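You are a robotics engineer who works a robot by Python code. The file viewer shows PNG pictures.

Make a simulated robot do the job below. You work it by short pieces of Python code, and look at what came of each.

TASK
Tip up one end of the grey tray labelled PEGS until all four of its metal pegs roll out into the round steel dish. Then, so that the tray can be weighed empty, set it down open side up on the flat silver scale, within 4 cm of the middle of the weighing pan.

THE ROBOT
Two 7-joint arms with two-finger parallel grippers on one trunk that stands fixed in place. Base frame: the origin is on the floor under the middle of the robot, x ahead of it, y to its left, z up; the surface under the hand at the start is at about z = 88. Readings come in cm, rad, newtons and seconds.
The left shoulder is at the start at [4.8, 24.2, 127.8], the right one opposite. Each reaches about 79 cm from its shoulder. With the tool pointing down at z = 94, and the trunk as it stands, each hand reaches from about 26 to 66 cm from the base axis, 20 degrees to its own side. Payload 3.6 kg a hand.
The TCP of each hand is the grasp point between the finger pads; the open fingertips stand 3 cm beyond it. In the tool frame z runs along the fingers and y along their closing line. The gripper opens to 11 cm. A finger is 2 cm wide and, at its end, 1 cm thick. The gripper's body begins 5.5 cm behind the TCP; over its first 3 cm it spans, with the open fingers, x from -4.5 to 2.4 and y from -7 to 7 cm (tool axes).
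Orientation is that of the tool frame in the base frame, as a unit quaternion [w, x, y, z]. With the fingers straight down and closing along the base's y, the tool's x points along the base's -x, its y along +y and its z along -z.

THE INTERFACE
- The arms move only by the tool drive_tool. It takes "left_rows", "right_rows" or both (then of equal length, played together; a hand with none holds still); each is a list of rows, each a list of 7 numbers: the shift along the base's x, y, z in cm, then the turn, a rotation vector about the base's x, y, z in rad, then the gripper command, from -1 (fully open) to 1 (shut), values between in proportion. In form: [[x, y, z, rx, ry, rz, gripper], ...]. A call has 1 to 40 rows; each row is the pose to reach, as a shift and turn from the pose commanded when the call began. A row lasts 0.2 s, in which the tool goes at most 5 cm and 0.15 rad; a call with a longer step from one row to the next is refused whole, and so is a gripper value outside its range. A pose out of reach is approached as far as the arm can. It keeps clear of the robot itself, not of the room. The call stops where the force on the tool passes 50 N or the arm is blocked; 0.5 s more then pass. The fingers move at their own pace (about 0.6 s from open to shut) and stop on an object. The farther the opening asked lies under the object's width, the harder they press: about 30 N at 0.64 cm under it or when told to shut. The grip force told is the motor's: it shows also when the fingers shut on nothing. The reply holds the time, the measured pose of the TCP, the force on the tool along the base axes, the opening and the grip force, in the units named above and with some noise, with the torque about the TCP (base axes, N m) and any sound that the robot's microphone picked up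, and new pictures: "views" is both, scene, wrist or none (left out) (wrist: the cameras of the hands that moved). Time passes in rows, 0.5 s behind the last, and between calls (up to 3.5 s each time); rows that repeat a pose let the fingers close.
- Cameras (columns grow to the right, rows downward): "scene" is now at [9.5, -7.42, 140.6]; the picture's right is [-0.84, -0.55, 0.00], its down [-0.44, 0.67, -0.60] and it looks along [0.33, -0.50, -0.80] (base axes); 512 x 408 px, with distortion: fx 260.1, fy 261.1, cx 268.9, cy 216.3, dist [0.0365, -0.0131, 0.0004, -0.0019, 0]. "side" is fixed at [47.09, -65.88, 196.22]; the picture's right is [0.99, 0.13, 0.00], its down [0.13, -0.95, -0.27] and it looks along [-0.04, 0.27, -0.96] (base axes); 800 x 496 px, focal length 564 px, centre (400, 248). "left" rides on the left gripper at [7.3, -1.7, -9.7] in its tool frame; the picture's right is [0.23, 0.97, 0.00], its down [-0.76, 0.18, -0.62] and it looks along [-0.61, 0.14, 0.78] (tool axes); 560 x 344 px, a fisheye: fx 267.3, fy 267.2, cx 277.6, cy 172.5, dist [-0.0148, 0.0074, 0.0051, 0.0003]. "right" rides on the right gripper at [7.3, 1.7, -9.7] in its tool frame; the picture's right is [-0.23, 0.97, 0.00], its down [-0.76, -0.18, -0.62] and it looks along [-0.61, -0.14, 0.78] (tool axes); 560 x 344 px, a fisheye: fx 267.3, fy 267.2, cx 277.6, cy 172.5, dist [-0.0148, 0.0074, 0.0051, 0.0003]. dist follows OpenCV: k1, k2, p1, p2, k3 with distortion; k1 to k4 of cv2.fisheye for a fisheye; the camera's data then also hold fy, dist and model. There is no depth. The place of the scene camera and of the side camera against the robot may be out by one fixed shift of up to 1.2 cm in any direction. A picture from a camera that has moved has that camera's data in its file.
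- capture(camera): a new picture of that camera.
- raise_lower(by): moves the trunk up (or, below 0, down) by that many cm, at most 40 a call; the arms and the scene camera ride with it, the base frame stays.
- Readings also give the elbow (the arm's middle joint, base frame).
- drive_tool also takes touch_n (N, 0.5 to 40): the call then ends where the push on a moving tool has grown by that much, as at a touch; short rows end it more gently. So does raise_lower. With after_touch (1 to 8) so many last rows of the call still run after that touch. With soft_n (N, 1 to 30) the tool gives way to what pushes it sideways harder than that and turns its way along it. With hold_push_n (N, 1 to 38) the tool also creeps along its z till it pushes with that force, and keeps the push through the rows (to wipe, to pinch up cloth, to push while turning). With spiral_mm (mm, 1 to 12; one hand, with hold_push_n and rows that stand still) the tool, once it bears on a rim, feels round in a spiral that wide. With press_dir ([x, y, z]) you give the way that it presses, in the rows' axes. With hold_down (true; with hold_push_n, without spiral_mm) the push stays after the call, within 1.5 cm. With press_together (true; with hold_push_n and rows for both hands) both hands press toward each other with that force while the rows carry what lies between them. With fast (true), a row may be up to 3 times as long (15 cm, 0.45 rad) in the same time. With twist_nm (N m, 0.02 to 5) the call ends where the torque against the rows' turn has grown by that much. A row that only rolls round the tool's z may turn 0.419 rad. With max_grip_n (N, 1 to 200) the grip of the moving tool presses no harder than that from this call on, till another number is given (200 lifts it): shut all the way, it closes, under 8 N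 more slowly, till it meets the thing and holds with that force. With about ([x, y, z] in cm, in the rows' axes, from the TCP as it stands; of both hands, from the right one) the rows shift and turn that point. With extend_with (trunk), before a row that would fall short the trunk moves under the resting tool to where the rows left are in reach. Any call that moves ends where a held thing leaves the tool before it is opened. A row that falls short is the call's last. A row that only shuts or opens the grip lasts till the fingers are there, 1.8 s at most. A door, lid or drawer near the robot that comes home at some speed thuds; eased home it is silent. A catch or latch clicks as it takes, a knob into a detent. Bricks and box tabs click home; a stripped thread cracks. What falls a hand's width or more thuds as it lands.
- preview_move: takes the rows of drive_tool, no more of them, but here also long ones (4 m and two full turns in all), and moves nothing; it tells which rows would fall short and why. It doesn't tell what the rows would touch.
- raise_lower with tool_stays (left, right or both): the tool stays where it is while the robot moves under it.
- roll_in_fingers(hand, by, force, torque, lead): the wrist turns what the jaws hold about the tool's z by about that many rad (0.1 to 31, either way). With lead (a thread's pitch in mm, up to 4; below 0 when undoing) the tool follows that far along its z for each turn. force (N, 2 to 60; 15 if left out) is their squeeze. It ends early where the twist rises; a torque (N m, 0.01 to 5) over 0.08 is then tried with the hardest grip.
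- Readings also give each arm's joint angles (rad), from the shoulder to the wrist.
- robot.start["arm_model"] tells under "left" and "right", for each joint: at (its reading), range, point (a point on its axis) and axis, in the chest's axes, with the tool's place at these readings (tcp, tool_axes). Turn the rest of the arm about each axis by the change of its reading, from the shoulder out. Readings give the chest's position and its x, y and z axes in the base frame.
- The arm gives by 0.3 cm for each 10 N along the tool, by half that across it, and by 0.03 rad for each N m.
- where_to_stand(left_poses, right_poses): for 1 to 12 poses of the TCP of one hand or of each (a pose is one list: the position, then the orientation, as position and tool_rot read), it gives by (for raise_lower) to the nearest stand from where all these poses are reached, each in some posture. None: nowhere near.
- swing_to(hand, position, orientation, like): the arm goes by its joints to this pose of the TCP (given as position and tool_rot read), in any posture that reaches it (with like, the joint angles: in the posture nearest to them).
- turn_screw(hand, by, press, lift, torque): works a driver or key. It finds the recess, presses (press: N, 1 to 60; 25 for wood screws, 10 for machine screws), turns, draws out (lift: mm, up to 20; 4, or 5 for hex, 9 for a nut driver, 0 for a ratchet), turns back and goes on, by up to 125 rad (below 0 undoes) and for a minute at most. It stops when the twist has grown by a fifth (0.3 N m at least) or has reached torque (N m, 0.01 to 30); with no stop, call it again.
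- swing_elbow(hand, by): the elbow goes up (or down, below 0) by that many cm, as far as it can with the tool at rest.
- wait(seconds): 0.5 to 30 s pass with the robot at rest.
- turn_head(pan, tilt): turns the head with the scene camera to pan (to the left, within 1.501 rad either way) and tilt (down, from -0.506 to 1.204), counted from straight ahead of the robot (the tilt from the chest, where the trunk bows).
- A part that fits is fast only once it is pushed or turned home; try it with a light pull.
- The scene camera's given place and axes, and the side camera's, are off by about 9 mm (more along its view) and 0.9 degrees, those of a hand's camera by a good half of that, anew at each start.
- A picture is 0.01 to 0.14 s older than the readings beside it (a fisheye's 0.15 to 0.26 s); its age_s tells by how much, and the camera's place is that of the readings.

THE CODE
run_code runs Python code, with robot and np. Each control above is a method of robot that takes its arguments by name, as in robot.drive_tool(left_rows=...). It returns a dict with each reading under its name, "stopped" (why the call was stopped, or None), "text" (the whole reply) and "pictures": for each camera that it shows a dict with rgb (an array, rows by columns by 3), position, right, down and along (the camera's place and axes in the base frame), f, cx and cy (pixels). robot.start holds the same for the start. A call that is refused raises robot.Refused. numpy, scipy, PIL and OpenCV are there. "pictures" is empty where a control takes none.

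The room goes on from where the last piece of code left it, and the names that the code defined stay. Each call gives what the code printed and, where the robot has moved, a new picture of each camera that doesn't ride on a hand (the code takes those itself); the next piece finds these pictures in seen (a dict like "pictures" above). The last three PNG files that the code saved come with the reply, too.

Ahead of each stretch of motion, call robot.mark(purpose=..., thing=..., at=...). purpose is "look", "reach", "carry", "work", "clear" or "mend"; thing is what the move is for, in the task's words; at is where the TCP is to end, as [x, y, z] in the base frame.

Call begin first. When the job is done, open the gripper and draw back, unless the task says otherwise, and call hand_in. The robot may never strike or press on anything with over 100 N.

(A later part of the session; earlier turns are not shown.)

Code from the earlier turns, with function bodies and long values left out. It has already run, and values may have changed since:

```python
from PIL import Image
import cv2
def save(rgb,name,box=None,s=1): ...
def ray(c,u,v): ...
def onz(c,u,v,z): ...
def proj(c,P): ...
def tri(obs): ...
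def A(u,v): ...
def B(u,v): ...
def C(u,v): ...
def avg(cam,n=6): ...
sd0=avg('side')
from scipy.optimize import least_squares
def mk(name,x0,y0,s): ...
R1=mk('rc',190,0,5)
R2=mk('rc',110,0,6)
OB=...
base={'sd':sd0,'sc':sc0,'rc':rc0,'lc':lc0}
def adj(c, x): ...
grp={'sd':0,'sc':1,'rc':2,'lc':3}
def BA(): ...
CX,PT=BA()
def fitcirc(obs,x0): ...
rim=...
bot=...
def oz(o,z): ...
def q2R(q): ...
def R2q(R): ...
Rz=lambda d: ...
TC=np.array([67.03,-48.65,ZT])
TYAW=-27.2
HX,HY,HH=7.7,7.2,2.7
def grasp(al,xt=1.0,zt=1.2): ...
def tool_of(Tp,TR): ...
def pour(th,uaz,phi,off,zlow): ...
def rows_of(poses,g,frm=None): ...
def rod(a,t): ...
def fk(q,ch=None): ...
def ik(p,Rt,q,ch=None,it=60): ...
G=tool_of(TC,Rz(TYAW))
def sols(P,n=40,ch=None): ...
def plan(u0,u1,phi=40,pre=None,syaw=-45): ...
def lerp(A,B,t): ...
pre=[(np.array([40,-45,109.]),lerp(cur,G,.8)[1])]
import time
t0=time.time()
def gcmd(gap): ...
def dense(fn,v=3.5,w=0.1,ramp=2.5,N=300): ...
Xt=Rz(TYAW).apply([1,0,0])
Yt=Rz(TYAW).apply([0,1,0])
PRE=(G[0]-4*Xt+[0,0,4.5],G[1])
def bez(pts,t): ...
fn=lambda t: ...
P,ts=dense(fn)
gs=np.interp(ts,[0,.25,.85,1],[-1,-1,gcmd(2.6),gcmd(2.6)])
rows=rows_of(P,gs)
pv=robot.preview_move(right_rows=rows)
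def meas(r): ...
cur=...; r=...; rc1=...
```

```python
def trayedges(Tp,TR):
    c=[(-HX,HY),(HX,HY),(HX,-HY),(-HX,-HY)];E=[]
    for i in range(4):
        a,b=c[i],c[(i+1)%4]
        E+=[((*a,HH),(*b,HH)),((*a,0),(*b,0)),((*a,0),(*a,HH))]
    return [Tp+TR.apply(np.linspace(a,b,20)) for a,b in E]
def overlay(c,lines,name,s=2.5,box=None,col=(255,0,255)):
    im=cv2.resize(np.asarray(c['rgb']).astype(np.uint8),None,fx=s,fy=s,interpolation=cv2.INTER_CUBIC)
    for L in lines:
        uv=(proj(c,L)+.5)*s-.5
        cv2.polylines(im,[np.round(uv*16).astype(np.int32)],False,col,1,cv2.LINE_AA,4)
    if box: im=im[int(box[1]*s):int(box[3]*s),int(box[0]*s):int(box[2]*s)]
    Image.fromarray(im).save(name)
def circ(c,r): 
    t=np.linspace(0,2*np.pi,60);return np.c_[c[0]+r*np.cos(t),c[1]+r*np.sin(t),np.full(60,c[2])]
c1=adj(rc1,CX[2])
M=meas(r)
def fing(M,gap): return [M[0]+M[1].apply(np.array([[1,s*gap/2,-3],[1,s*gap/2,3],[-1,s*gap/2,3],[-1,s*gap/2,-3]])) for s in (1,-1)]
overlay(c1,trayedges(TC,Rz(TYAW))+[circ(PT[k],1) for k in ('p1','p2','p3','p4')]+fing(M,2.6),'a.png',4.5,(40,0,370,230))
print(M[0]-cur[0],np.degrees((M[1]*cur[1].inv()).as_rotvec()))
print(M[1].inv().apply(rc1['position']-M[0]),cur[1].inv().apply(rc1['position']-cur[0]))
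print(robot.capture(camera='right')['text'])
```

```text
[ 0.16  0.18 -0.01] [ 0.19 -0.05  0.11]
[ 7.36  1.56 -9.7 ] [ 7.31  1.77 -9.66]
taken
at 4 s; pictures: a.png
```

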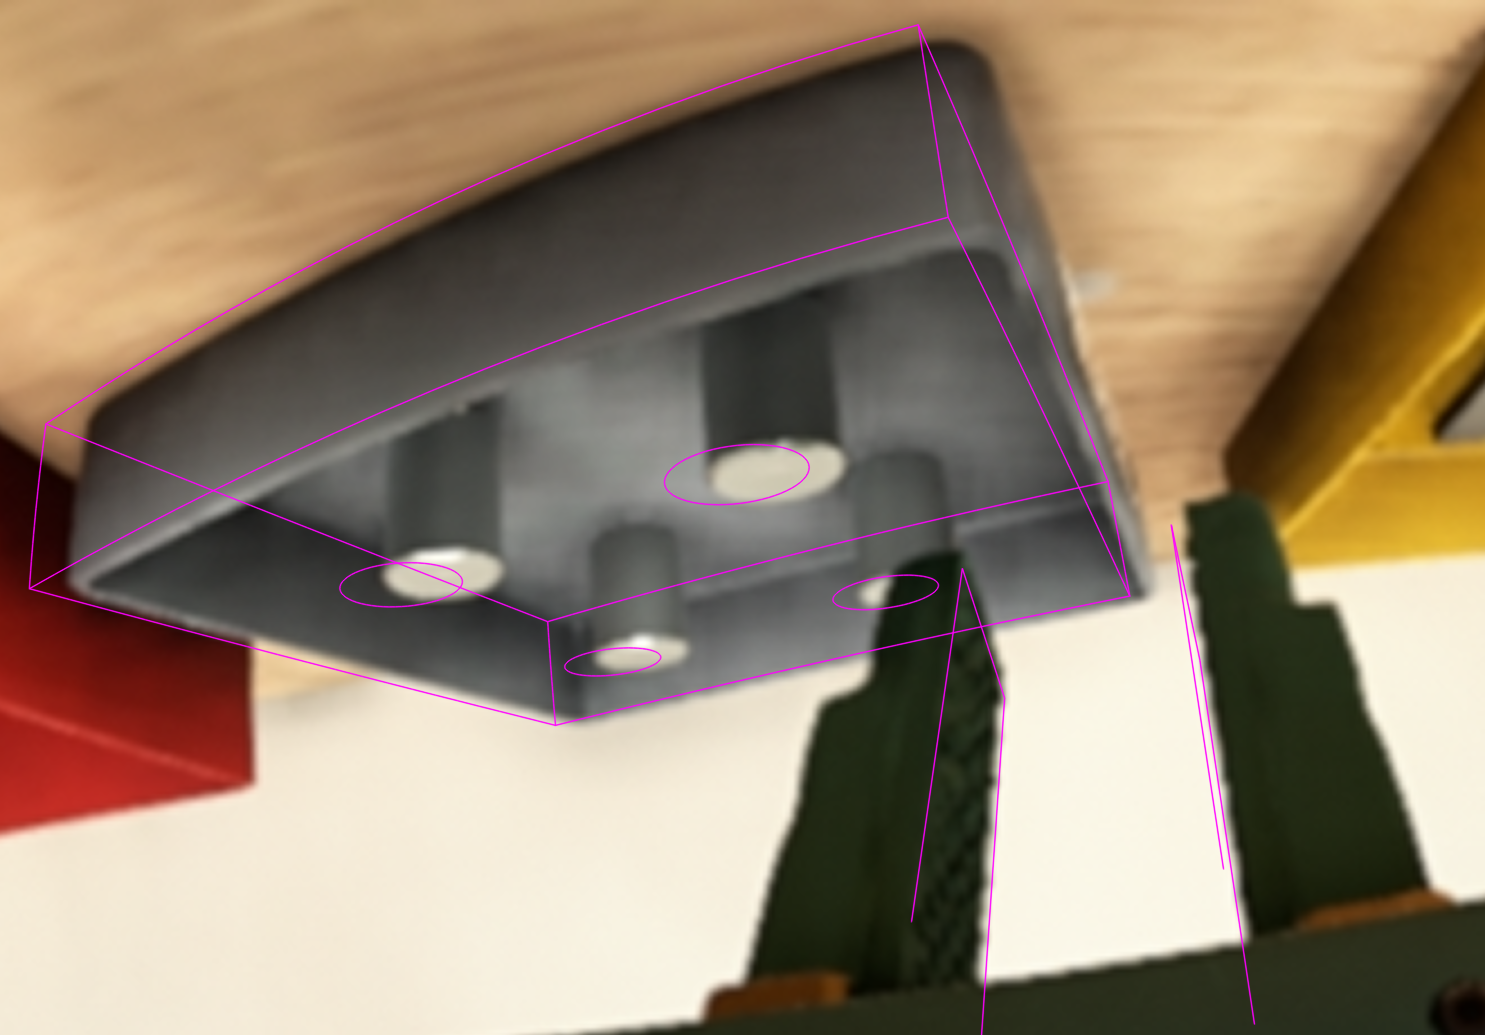

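```python
base['r1']=rc1;grp['r1']=2
W1=mk('r1',40,0,4.5);W2=mk('r1',0,0,2.5)
for k,o in {'p1':W1(778,470),'p2':W1(443,574),'p4':W1(642,653),'nL':W1(1000,228),'nR':W1(70,582),'fR':W1(583,719),'fL':W1(1150,595),'t_nLb':W1(962,42),'t_nRb':W1(92,412),'rfL':W1(254,784),'yfR':W2(811,296)}.items():
    if k!='yfR': OB[k].append(o)
# nominal camera in the tool frame
rt=np.array([-0.2277,0.9737,0]);al=np.array([-0.6070,-0.1420,0.7820]);dn=np.cross(al,rt)
ct=dict(rc1);ct.update(position=np.array([7.3,1.71,-9.68]),right=rt,down=dn,along=al)
FO=[((1,-1.3),W1(958,552)),((1,1.3),W1(1187,508)),((-1,-1.3),W1(1003,675)),((1,5.5),R1(930,497)),((-1,5.5),R1(940,640)),((1,-5.5),R2(468,828)),((-1,-5.5),R1(49,805))]
def BA():
    names=list(OB)
    P0=np.array([PT[k] for k in names])
    sig=np.array([[.8,.8,1,.01,.01,.01]]*2+[[.3,.3,.4,.006,.006,.006]]*2)
    idx={n:[(i,u,v) for i,k in enumerate(names) for m,u,v in OB[k] if m==n] for n in base}
    def res(x):
        cx=x[:24].reshape(4,6);zt=x[24];w,L,dg=x[25:28];P=x[28:].reshape(-1,3);out=[(cx/sig).ravel()]
        for n in base:
            a=np.array(idx[n]);c=adj(base[n],cx[grp[n]])
            out.append(((proj(c,P[a[:,0].astype(int)])-a[:,1:])/(.4 if n!='r1' else 1)).ravel())
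        out.append([(P[i,2]-zt)/.05 for i,k in enumerate(names) if k.startswith('t_')])
        out.append([(zt-88)/.5,(w-1)/.1,(L-3)/.15,dg/.05])
        out.append(((proj(adj(ct,cx[2]),[[a*w,b+np.sign(b)*dg,L] for (a,b),o in FO])-np.array([o[1:] for _,o in FO]))/.8).ravel())
        return np.concatenate(out)
    s=least_squares(res,np.r_[np.zeros(24),88,1,3,0,P0.ravel()],loss='soft_l1',f_scale=2)
    cx=s.x[:24].reshape(4,6)
    print('cost',s.cost,'zt,w,L,dg',s.x[24:28]);print(np.c_[cx[:,:3],np.degrees(cx[:,3:])]);print(s.fun[-14:])
    return cx,dict(zip(names,s.x[28:].reshape(-1,3))),s.x[24]
CX,PT,ZT=BA()
cams={n:adj(base[n],CX[grp[n]]) for n in base}
for k in ['p1','p2','p3','p4','nL','nR','fR','fL','t_nLb','t_nRb','btn','logo','dishc']:print(k,PT[k],Rz(-TYAW).apply(PT[k]-TC))
for a,b in [('nL','nR'),('nR','fR'),('fR','fL'),('fL','nL'),('p1','p3'),('p2','p4')]:
    d=PT[b]-PT[a];print(a,b,np.linalg.norm(d),np.degrees(np.arctan2(d[1],d[0])))
print(fitcirc(rim,[36,-37,92,7]),fitcirc(bot,[36,-37,88,6]))
TC2=np.mean([PT[k] for k in ('nL','nR','fR','fL')],0);TC2[2]=ZT
fl=lambda k,h:circ([*PT[k][:2],ZT+h],1)
overlay(cams['r1'],trayedges(TC2,Rz(TYAW))+[circ(PT[k],1) for k in ('p1','p2','p3','p4')]+[fl('p4',.3),fl('p3',.3)],'a.png',4.5,(40,0,370,230))
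```

```text
cost 41.1383523671432 zt,w,L,dg [87.93  0.93  3.07  0.09]
[[ 0.35 -0.12 -0.24  0.23 -0.21  0.3 ]
 [ 0.38 -1.03 -0.29 -0.55  0.2  -0.53]
 [-0.22  0.18 -0.48 -0.42 -0.03 -0.02]
 [ 0.19  0.23  0.17 -0.44  0.15 -0.57]]
[ 1.64 -0.34 -0.85 -0.71 -0.12 -1.02  0.6   0.4  -0.45  0.14 -0.18  0.29 -0.41  1.67]
p1 [ 65.98 -44.57  90.8 ] [-2.8   3.15  2.88]
p2 [ 63.25 -49.9   90.82] [-2.79 -2.84  2.9 ]
p3 [ 72.   -47.65  90.83] [3.96 3.16 2.91]
p4 [ 69.29 -52.98  90.86] [ 3.99 -2.82  2.94]
nL [ 63.99 -38.82  90.71] [-7.2   7.36  2.79]
nR [ 57.33 -51.7   90.72] [-7.23 -7.15  2.8 ]
fR [ 71.19 -58.79  90.71] [ 8.33 -7.11  2.79]
fL [ 77.71 -45.81  90.8 ] [8.2  7.41 2.88]
t_nLb [ 64.14 -38.91  87.94] [-7.02  7.34  0.02]
t_nRb [ 57.53 -51.76  87.93] [-7.02 -7.11  0.01]
btn [ 24.33 -69.52  89.68] [-28.44 -38.08   1.76]
logo [ 40.7  -77.96  89.63] [-10.02 -38.11   1.71]
dishc [ 36.48 -37.09  88.91] [-32.46  -3.68   0.99]
nL nR 14.50374048925564 -117.33104662008434
nR fR 15.560939001333699 -27.082081141261714
fR fL 14.525320864284417 63.30857932127041
fL nL 15.39912900039015 152.9964819211538
p1 p3 6.766529931429429 -27.129864233710116
p2 p4 6.775346229515153 -27.05446129455012
(array([ 36.42, -37.05,  91.92,   7.48]), array([-0.02,  0.06,  0.06,  0.07, -0.1 ,  0.  , -0.01,  0.01, -0.19, -0.02,  0.07,  0.08])) (array([ 36.44, -37.03,  89.17,   6.36]), array([-0.06,  0.03, -0.03, -0.09,  0.04,  0.05,  0.09, -0.09,  0.1 , -0.03]))
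at 4 s; pictures: a.png
```

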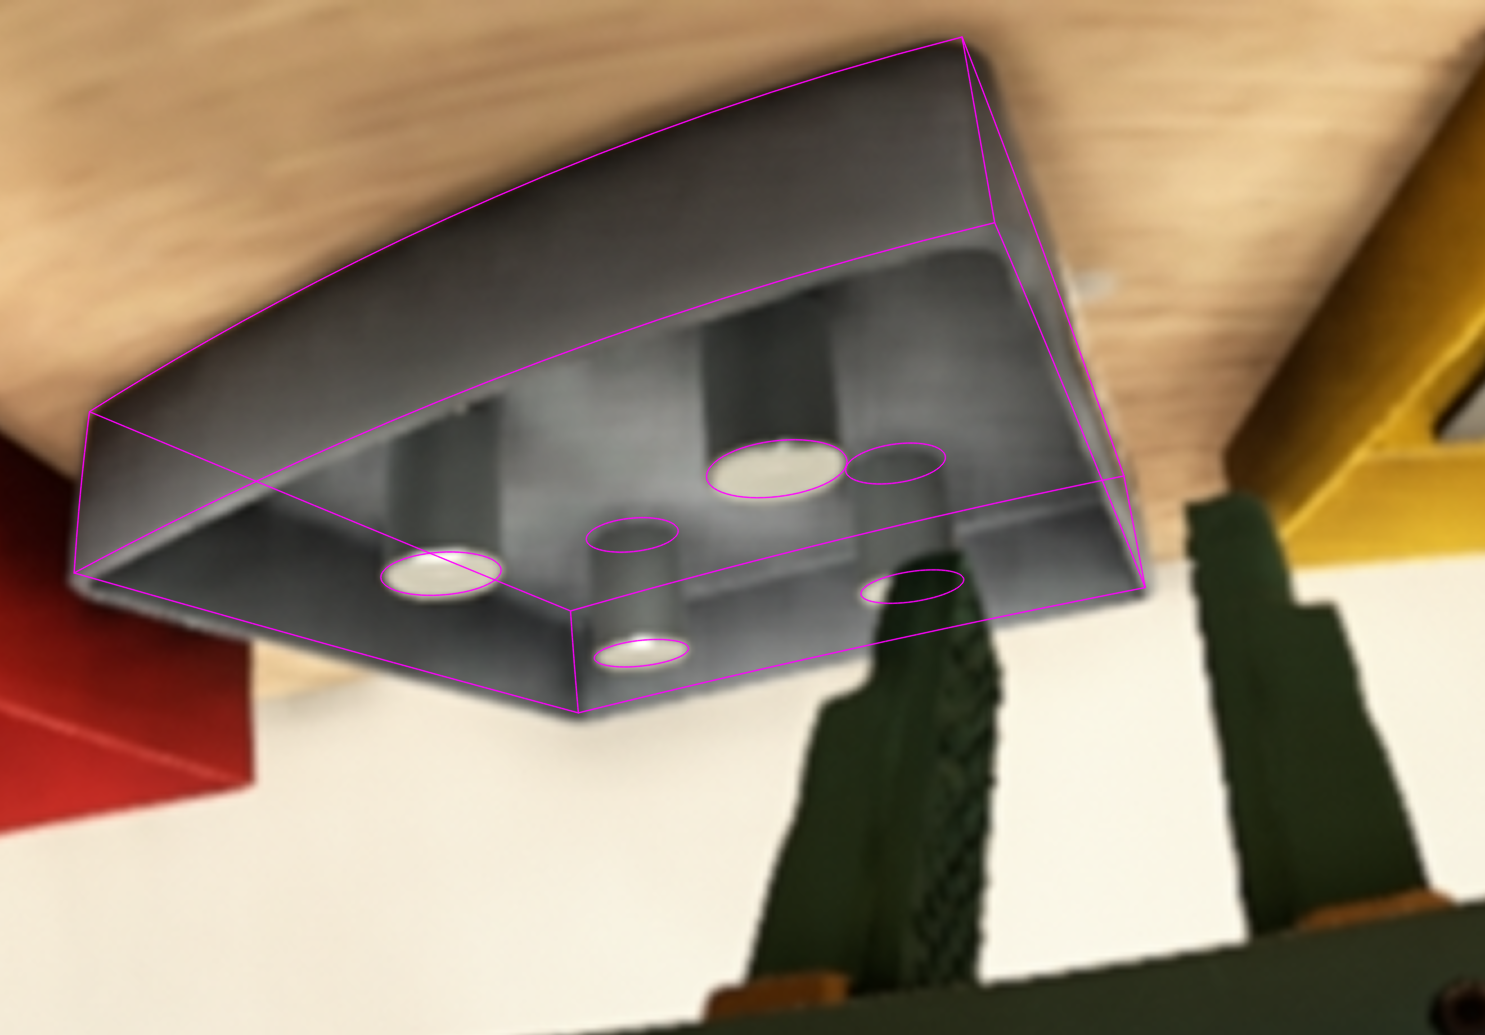

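```python
TC=TC2.copy();HX,HY,HH=7.8,7.35,2.8;LIP=np.array([HX,-HY,HH])
DISH=np.array([36.42,-37.04,91.92])
gp,gR=grasp(45,xt=0.8,zt=1.27);gp[1]=7.2
G=tool_of(TC,Rz(TYAW));print(G[0],Rz(-TYAW).apply(G[0]-cur[0]))
fn=lambda t:(bez([cur[0],G[0]-1.6*Xt+[0,0,2.2],G[0]],t),G[1])
P,ts=dense(fn,v=1.0)
rows=rows_of(P,gcmd(2.6))
pv=robot.preview_move(right_rows=rows);print(pv['text'])
def show(r): print('stopped:',r['stopped']);print('\n'.join(l for l in r['text'].split('\n') if not l.startswith(('left','head','chest axes'))))
if 'every row' in pv['text']:
    robot.mark(purpose='reach',thing='grey tray labelled PEGS',at=G[0].tolist())
    r=robot.drive_tool(right_rows=rows,touch_n=4);show(r)
    cur=P[-1] if not r['stopped'] else meas(r)
    rc2=avg('right',4);overlay(adj(rc2,CX[2]),trayedges(TC,Rz(TYAW)),'a.png',2.5)
```

```text
[ 69.67 -41.77  91.32] [ 4.33  0.28 -4.42]
every row is in reach
stopped: None
clock: 7.2
right_position: [69.72, -41.65, 91.36]
right_tool_rot: [0.372, 0.217, 0.898, -0.089]
right_wrist_force: [0.5, 0.2, -0.6]
right_moment: [-0.03, 0.0, -0.01]
right_finger_gap: 2.6
right_gripper_force: 0.0
right_joint angles: [1.016, 0.419, -0.778, 0.641, 0.527, -0.867, 1.045]
right_elbow: [29.64, -35.07, 112.15]
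right joints allow a turn about the tool's z of: [2.967, -4.363]
trunk travel left (down, up): [-39.3, 37.0]
chest position: [2.89, 0.02, 128.09]
at 7 s; pictures: scene, side, a.png
```

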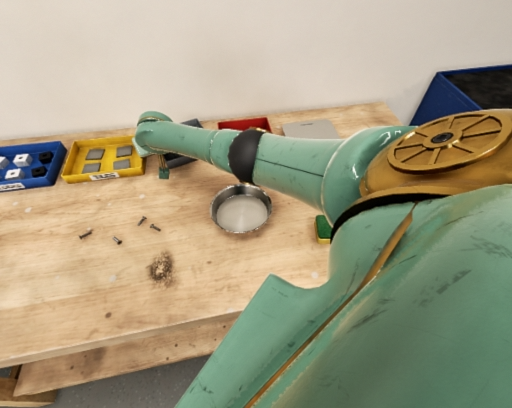

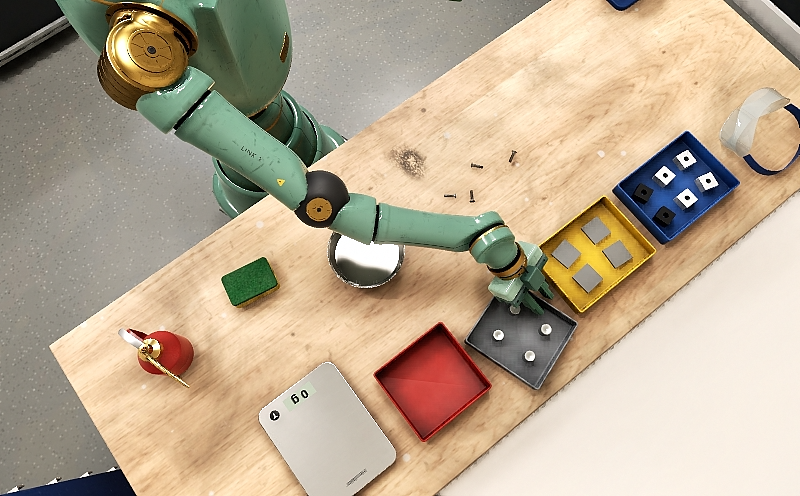

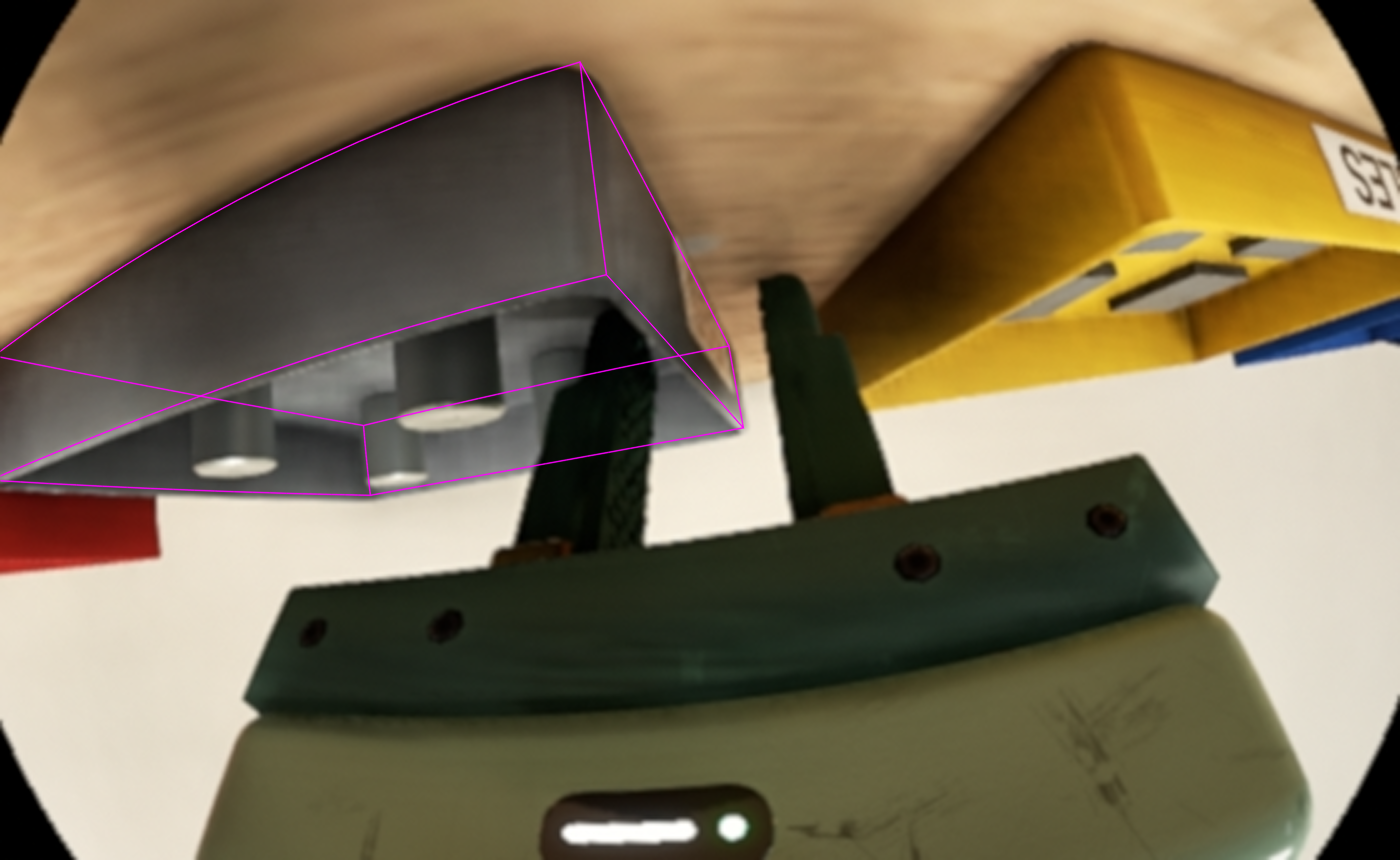

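```python
r=robot.drive_tool(right_rows=[[0,0,0,0,0,0,1]]*2);show(r)
rc3=avg('right',4);overlay(adj(rc3,CX[2]),trayedges(TC,Rz(TYAW)),'a.png',2.5)
```

```text
stopped: None
clock: 7.9
right_position: [69.69, -41.7, 91.32]
right_tool_rot: [0.372, 0.217, 0.898, -0.089]
right_wrist_force: [0.2, -0.3, 0.8]
right_mean force: [0.66, 0.32, 0.55]
right_moment: [-0.04, -0.06, -0.01]
right_finger_gap: 0.25
right_gripper_force: 30.1
right_joint angles: [1.016, 0.419, -0.778, 0.639, 0.525, -0.866, 1.045]
right_elbow: [29.64, -35.07, 112.15]
right joints allow a turn about the tool's z of: [2.967, -4.363]
trunk travel left (down, up): [-39.3, 37.0]
chest position: [2.89, 0.03, 128.09]
at 8 s; pictures: scene, side, a.png
```

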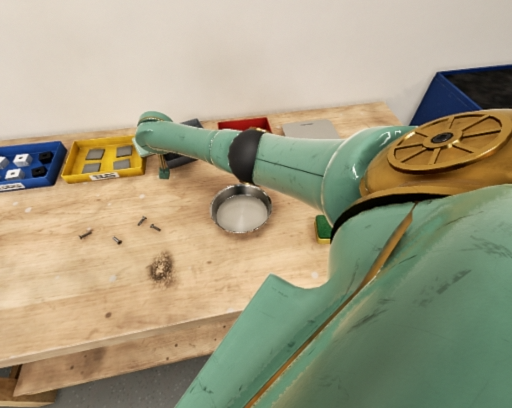

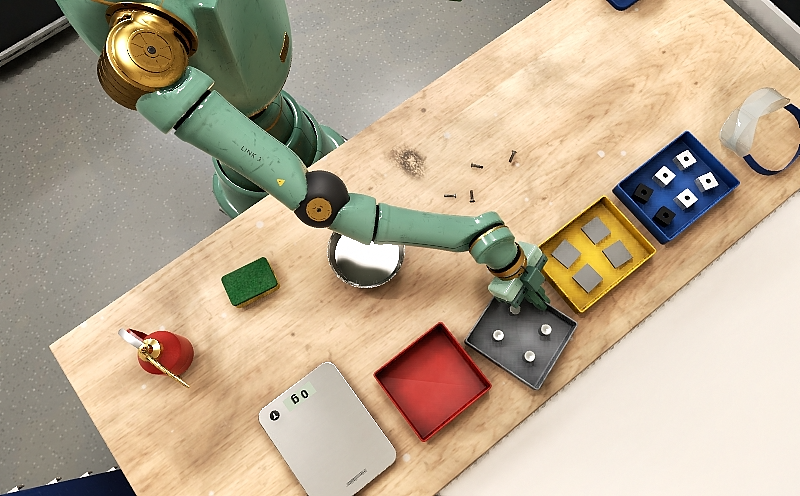

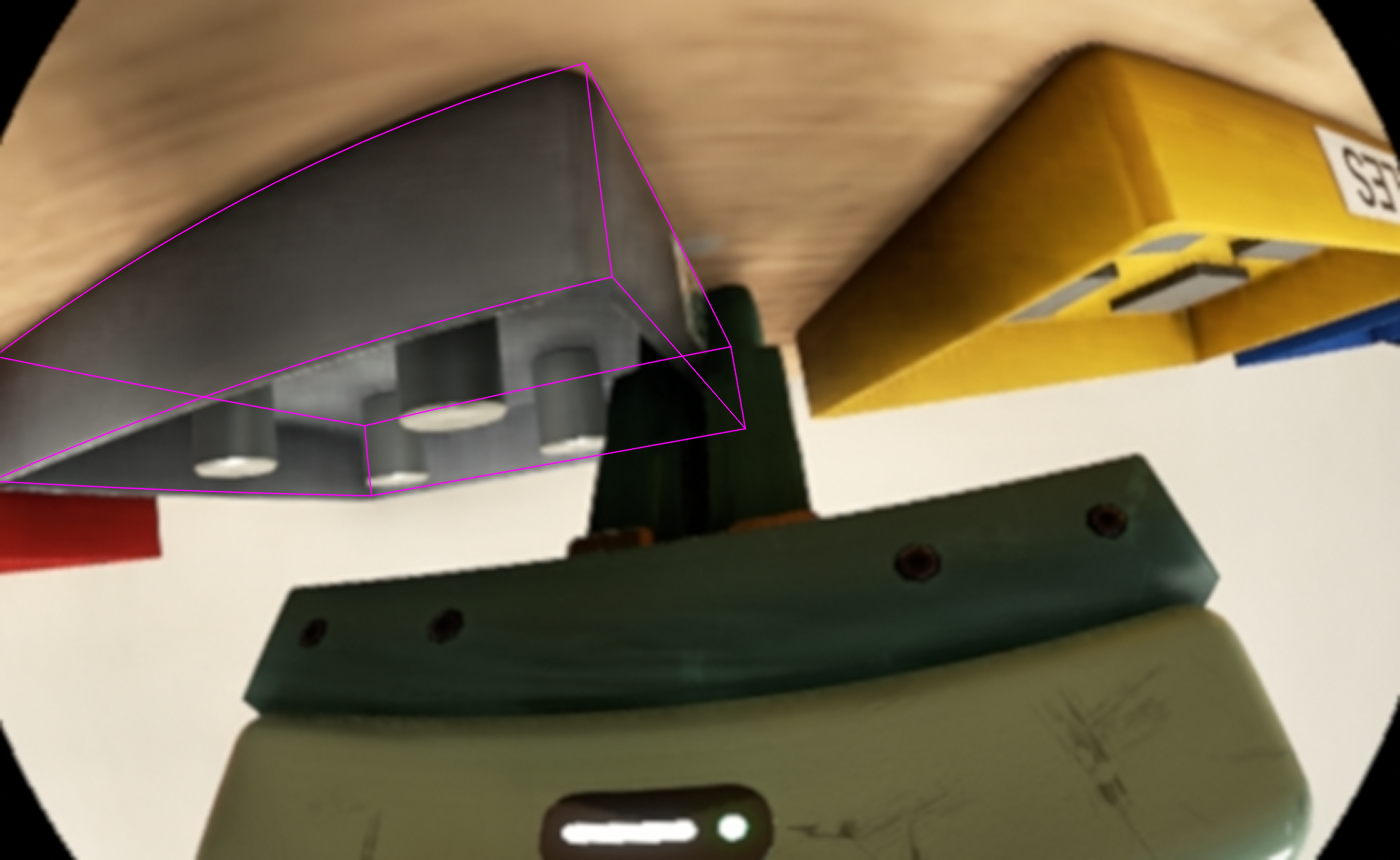

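```python
robot.mark(purpose='carry',thing='grey tray labelled PEGS',at=(G[0]+[0,0,8]).tolist())
r=robot.raise_lower(by=8);show(r)
def tray_of(M):
    TR=M[1]*gR.inv();return M[0]-TR.apply(gp),TR
rc4=avg('right',4);overlay(adj(rc4,CX[2]),trayedges(*tray_of(meas(r))),'a.png',2.5)
```

```text
stopped: the held thing left the tool; the commanded pose is now the measured one
clock: 9.9
right_position: [69.81, -41.69, 99.1]
right_tool_rot: [0.374, 0.216, 0.897, -0.088]
right_wrist_force: [-0.2, -0.9, -0.2]
right_moment: [0.0, -0.02, 0.03]
right_finger_gap: 0.01
right_gripper_force: 22.8
right_joint angles: [1.052, 0.241, -0.323, 0.321, 0.171, -0.703, 0.78]
right_elbow: [30.78, -30.66, 122.17]
trunk travel left (down, up): [-47.4, 28.9]
chest position: [1.35, -0.07, 136.01]
stopped: the held thing left the tool; the commanded pose is now the measured one
at 10 s; pictures: scene, side, a.png
```

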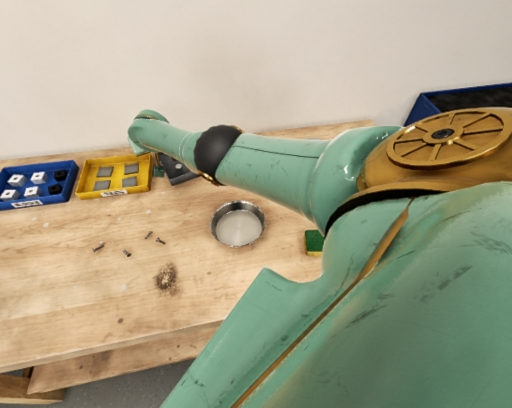

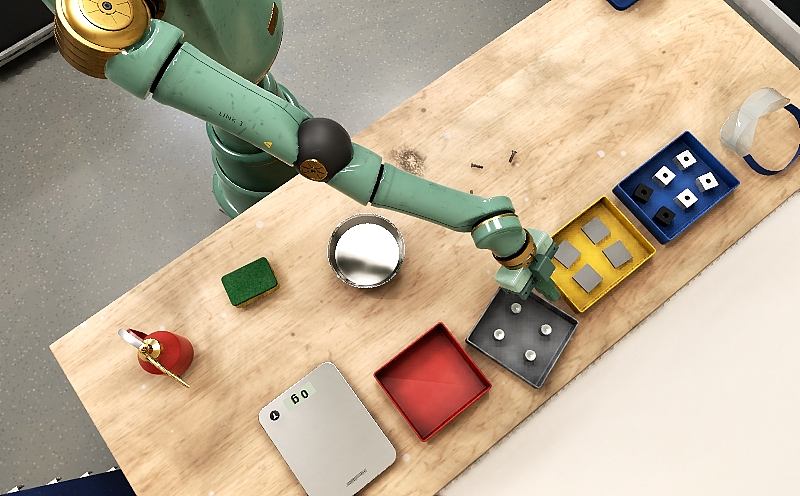

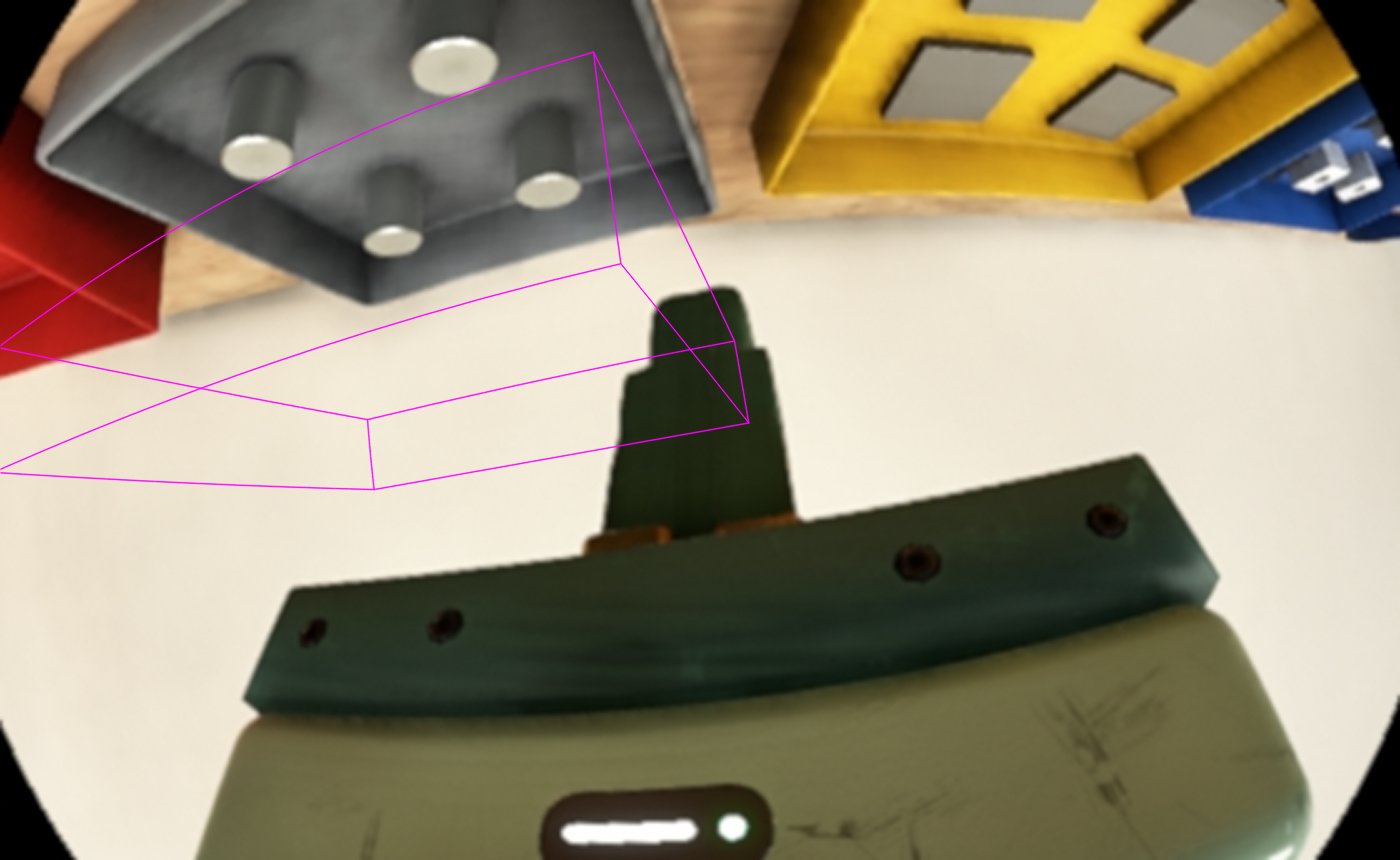

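```python
cur=meas(r)
sd4=avg('side',6)
def blob(c,u,v,R=8,th=190):
    g=c['rgb'].mean(2);u0,v0=int(round(u)),int(round(v))
    w=np.clip(g[v0-R:v0+R+1,u0-R:u0+R+1]-th,0,20);yy,xx=np.mgrid[-R:R+1,-R:R+1]
    return np.array([u0+(w*xx).sum()/w.sum(),v0+(w*yy).sum()/w.sum()])
for k in ('p1','p2','p3','p4'):
    u,v=OB[k][0][1:]
    a=onz(cams['sd'],*blob(sd0,u,v),90.83);b=onz(cams['sd'],*blob(sd4,u,v,th=170),90.83)
    print(k,Rz(-TYAW).apply(b-a))
c4=adj(rc4,CX[2])
overlay(c4,trayedges(TC,Rz(TYAW))+[circ(PT[k],1) for k in ('p1','p2','p3','p4')],'a.png',4,(0,0,360,230))
s4=adj(sd4,CX[0]);overlay(s4,trayedges(TC,Rz(TYAW))[::3]+[circ(PT[k],1) for k in ('p1','p2','p3','p4')],'b.png',7,(450,230,600,400))
```

```text
p1 [0.17 0.36 0.  ]
p2 [0.01 0.16 0.  ]
p3 [ 0.03 -0.05  0.  ]
p4 [-0.04  0.22  0.  ]
at 10 s; pictures: a.png, b.png
```

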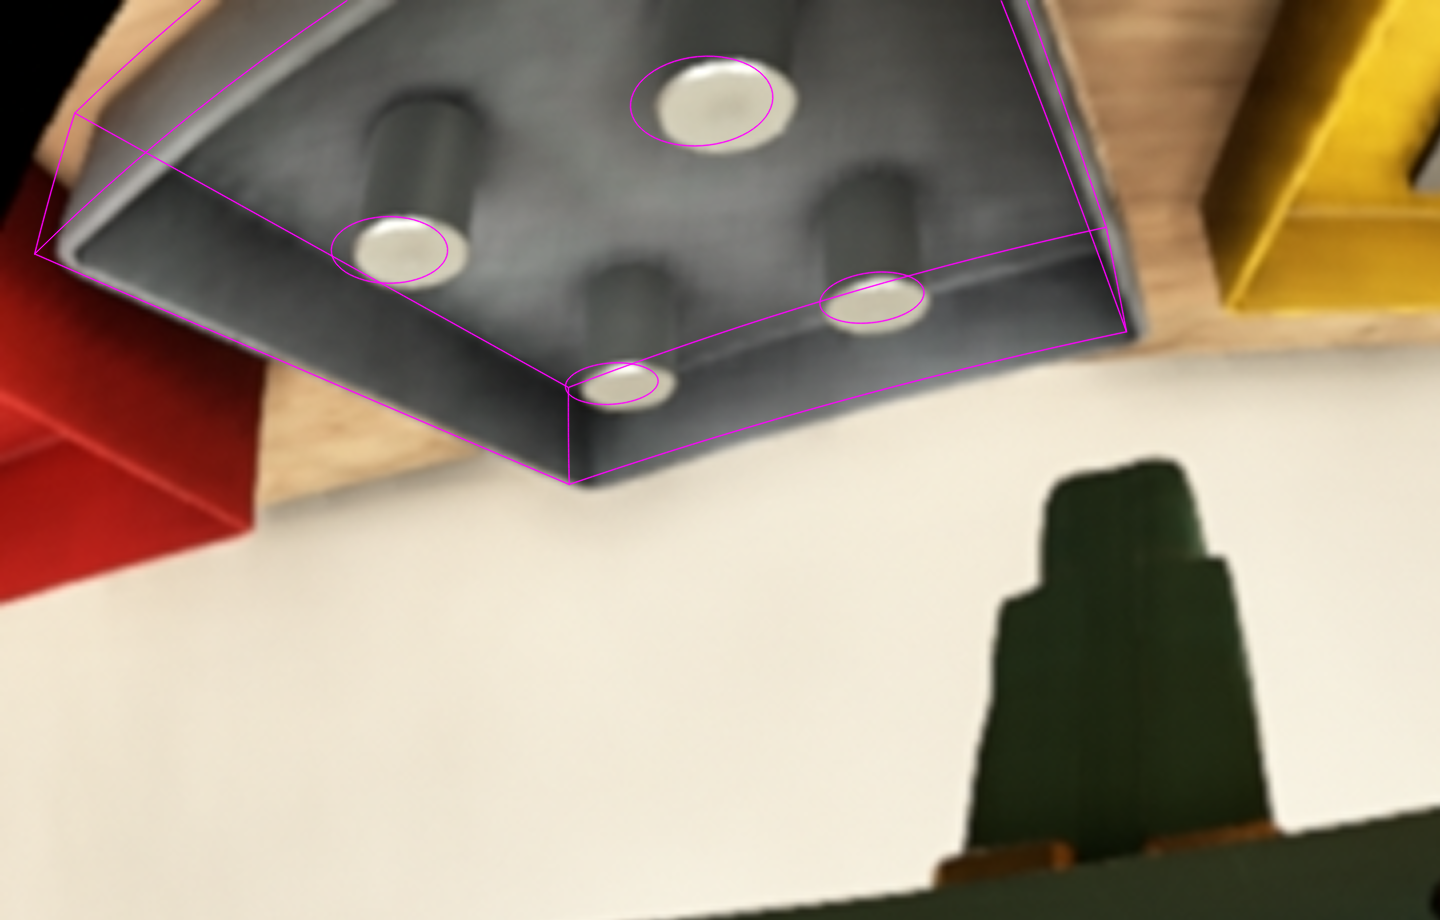

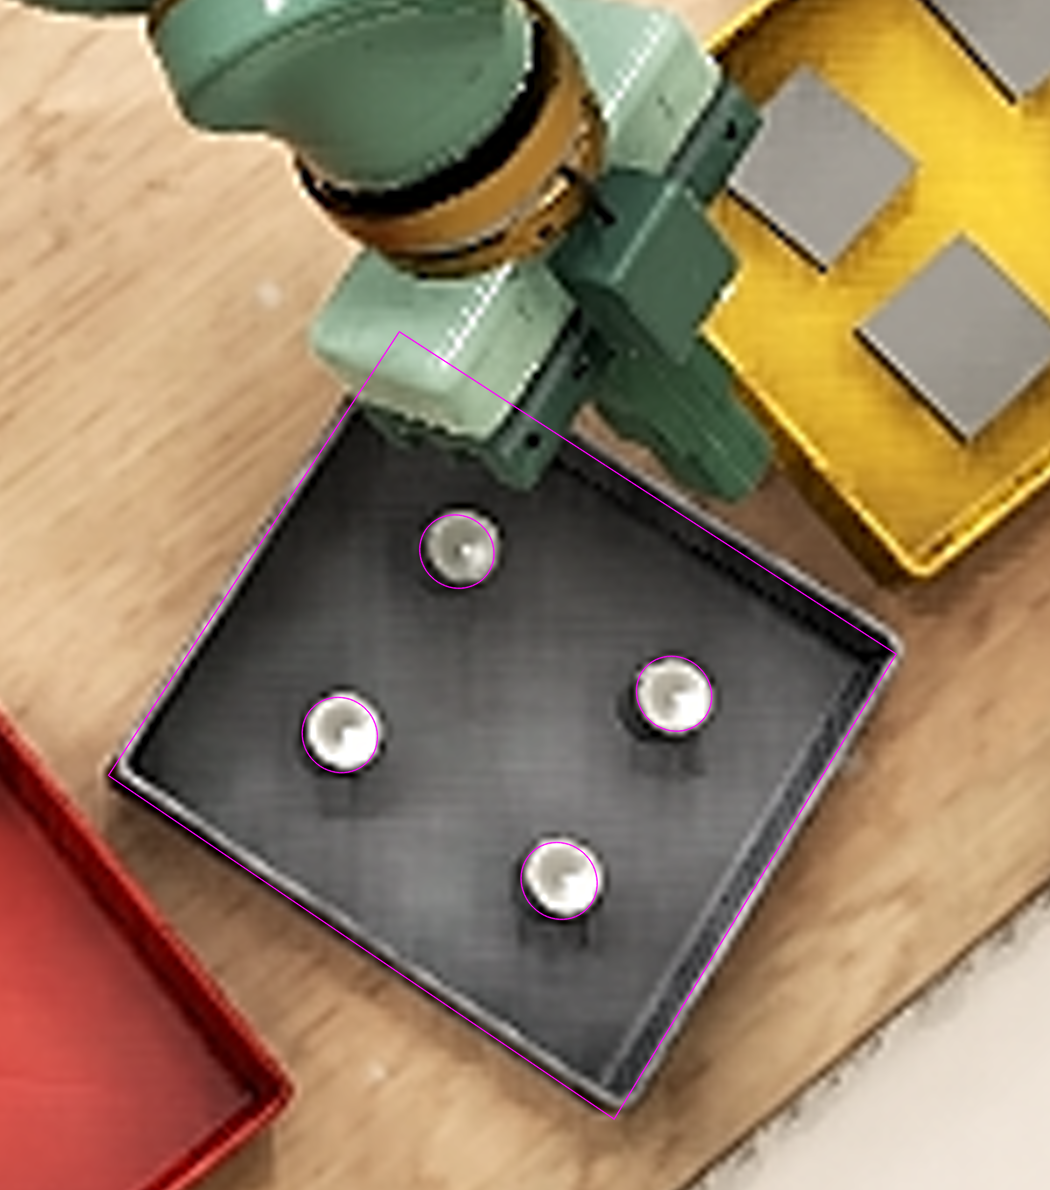

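```python
TC=TC+0.25*Yt
G=tool_of(TC,Rz(TYAW))
robot.mark(purpose='mend',thing='grey tray labelled PEGS',at=G[0].tolist())
T=(np.array([G[0][0],G[0][1],cur[0][2]+0.8]),G[1])
r=robot.drive_tool(right_rows=rows_of([lerp(cur,T,.5),T],gcmd(2.6)));show(r)
r=robot.raise_lower(by=-8,touch_n=4);show(r)
rc5=avg('right',4);overlay(adj(rc5,CX[2]),trayedges(TC,Rz(TYAW)),'a.png',2.5)
print(Rz(-TYAW).apply(meas(r)[0]-G[0]),np.degrees((meas(r)[1]*G[1].inv()).as_rotvec()))
```

```text
stopped: None
clock: 10.8
right_position: [69.65, -41.55, 99.98]
right_tool_rot: [0.374, 0.217, 0.897, -0.089]
right_wrist_force: [0.3, 0.0, -0.5]
right_moment: [0.05, -0.03, 0.0]
right_finger_gap: 2.62
right_gripper_force: 0.1
right_joint angles: [1.002, 0.26, -0.297, 0.457, 0.199, -0.803, 0.794]
right_elbow: [29.97, -31.03, 121.03]
right joints allow a turn about the tool's z of: [2.443, -4.014]
trunk travel left (down, up): [-47.4, 28.9]
chest position: [1.34, -0.07, 136.01]
stopped: None
clock: 16.3
right_position: [69.61, -41.6, 91.99]
right_tool_rot: [0.374, 0.217, 0.897, -0.089]
right_wrist_force: [0.0, 0.1, 0.1]
right_moment: [-0.01, 0.0, -0.02]
right_finger_gap: 2.62
right_gripper_force: 0.1
right_joint angles: [0.915, 0.197, 0.017, 0.667, 0.049, -0.904, 0.681]
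right_elbow: [29.58, -30.14, 109.94]
trunk travel left (down, up): [-39.4, 36.9]
chest position: [2.71, -0.13, 128.25]
[-0.13 -0.13  0.67] [ 0.03 -0.27  0.06]
at 16 s; pictures: scene, side, a.png
```

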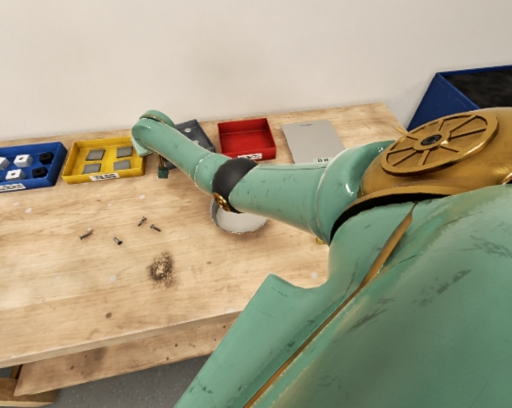

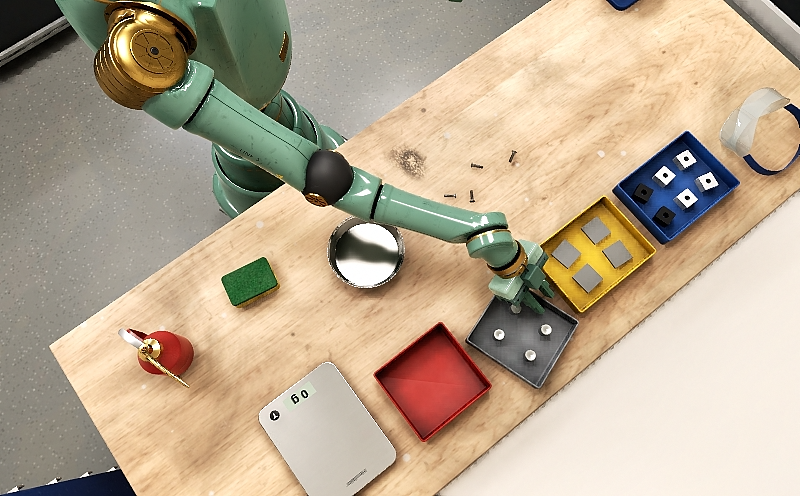

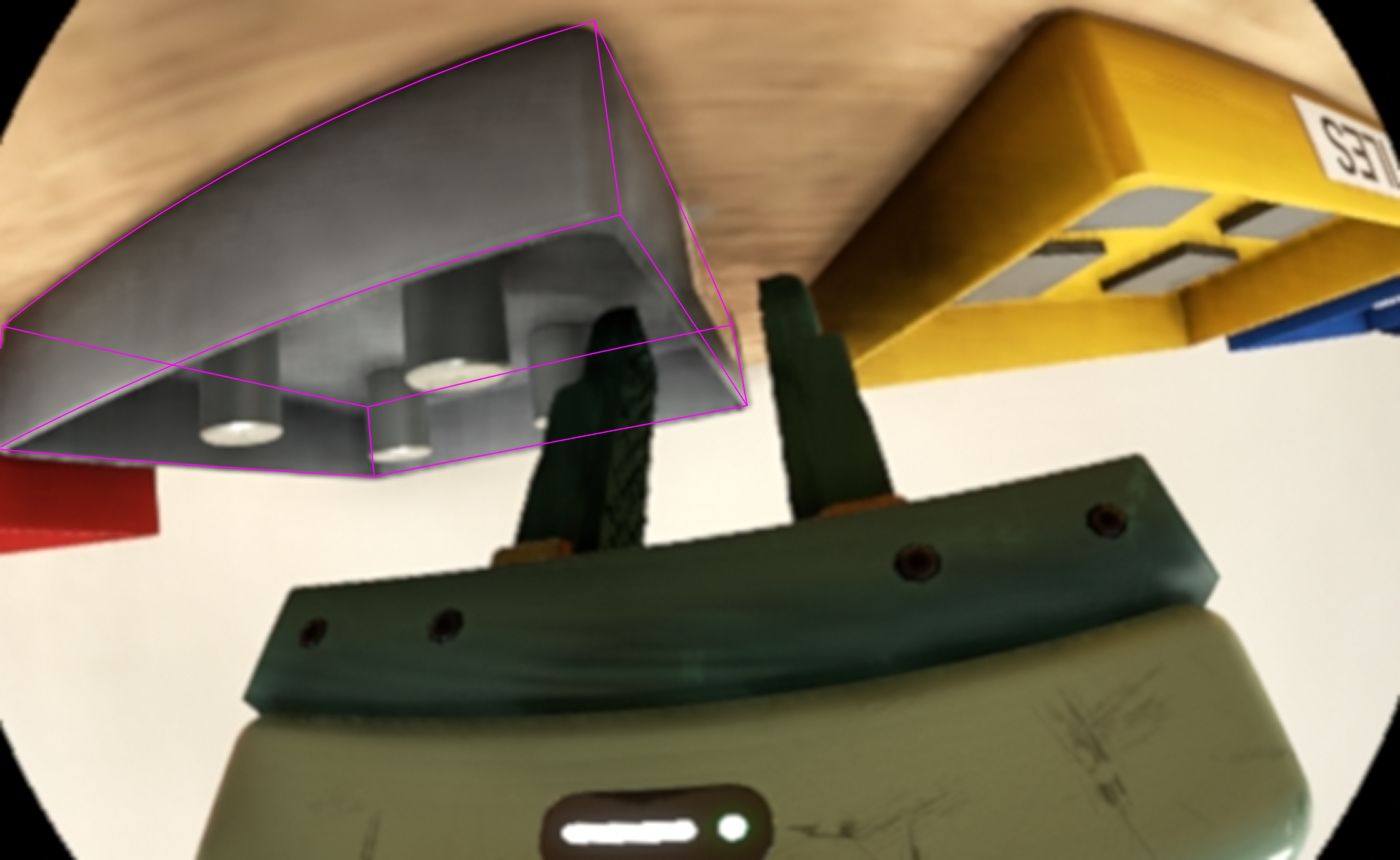

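```python
cur=meas(r)
rows=[[*(0.12*Yt[:2]*min(1,(i+1)/3)),-0.14*(i+1),0,0,0,gcmd(2.6)] for i in range(12)]
r=robot.drive_tool(right_rows=rows,touch_n=2.5);show(r)
print(Rz(-TYAW).apply(meas(r)[0]-G[0]),np.degrees((meas(r)[1]*G[1].inv()).as_rotvec()))
rc5=avg('right',4);overlay(adj(rc5,CX[2]),trayedges(TC,Rz(TYAW)),'a.png',2.5)
```

```text
stopped: stopped in row 8 (right hand): the force on the tool changed by as much as was asked; the commanded pose now lies on the row's line, as far along as the tool got
clock: 18.4
right_position: [69.75, -41.42, 91.18]
right_tool_rot: [0.375, 0.216, 0.897, -0.089]
right_wrist_force: [-0.1, 0.3, 2.1]
right_moment: [-0.05, 0.02, 0.01]
right_finger_gap: 2.62
right_gripper_force: 0.1
right_joint angles: [0.929, 0.195, 0.005, 0.614, 0.026, -0.86, 0.689]
right_elbow: [29.51, -30.09, 110.34]
right joints allow a turn about the tool's z of: [2.967, -4.189]
trunk travel left (down, up): [-39.6, 36.8]
chest position: [2.69, -0.11, 128.25]
stopped in row 8 (right hand): the force on the tool changed by as much as was asked; the commanded pose now lies on the row's line, as far along as the tool got
[-0.09  0.1  -0.14] [-0.04 -0.37  0.18]
at 18 s; pictures: scene, side, a.png
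```

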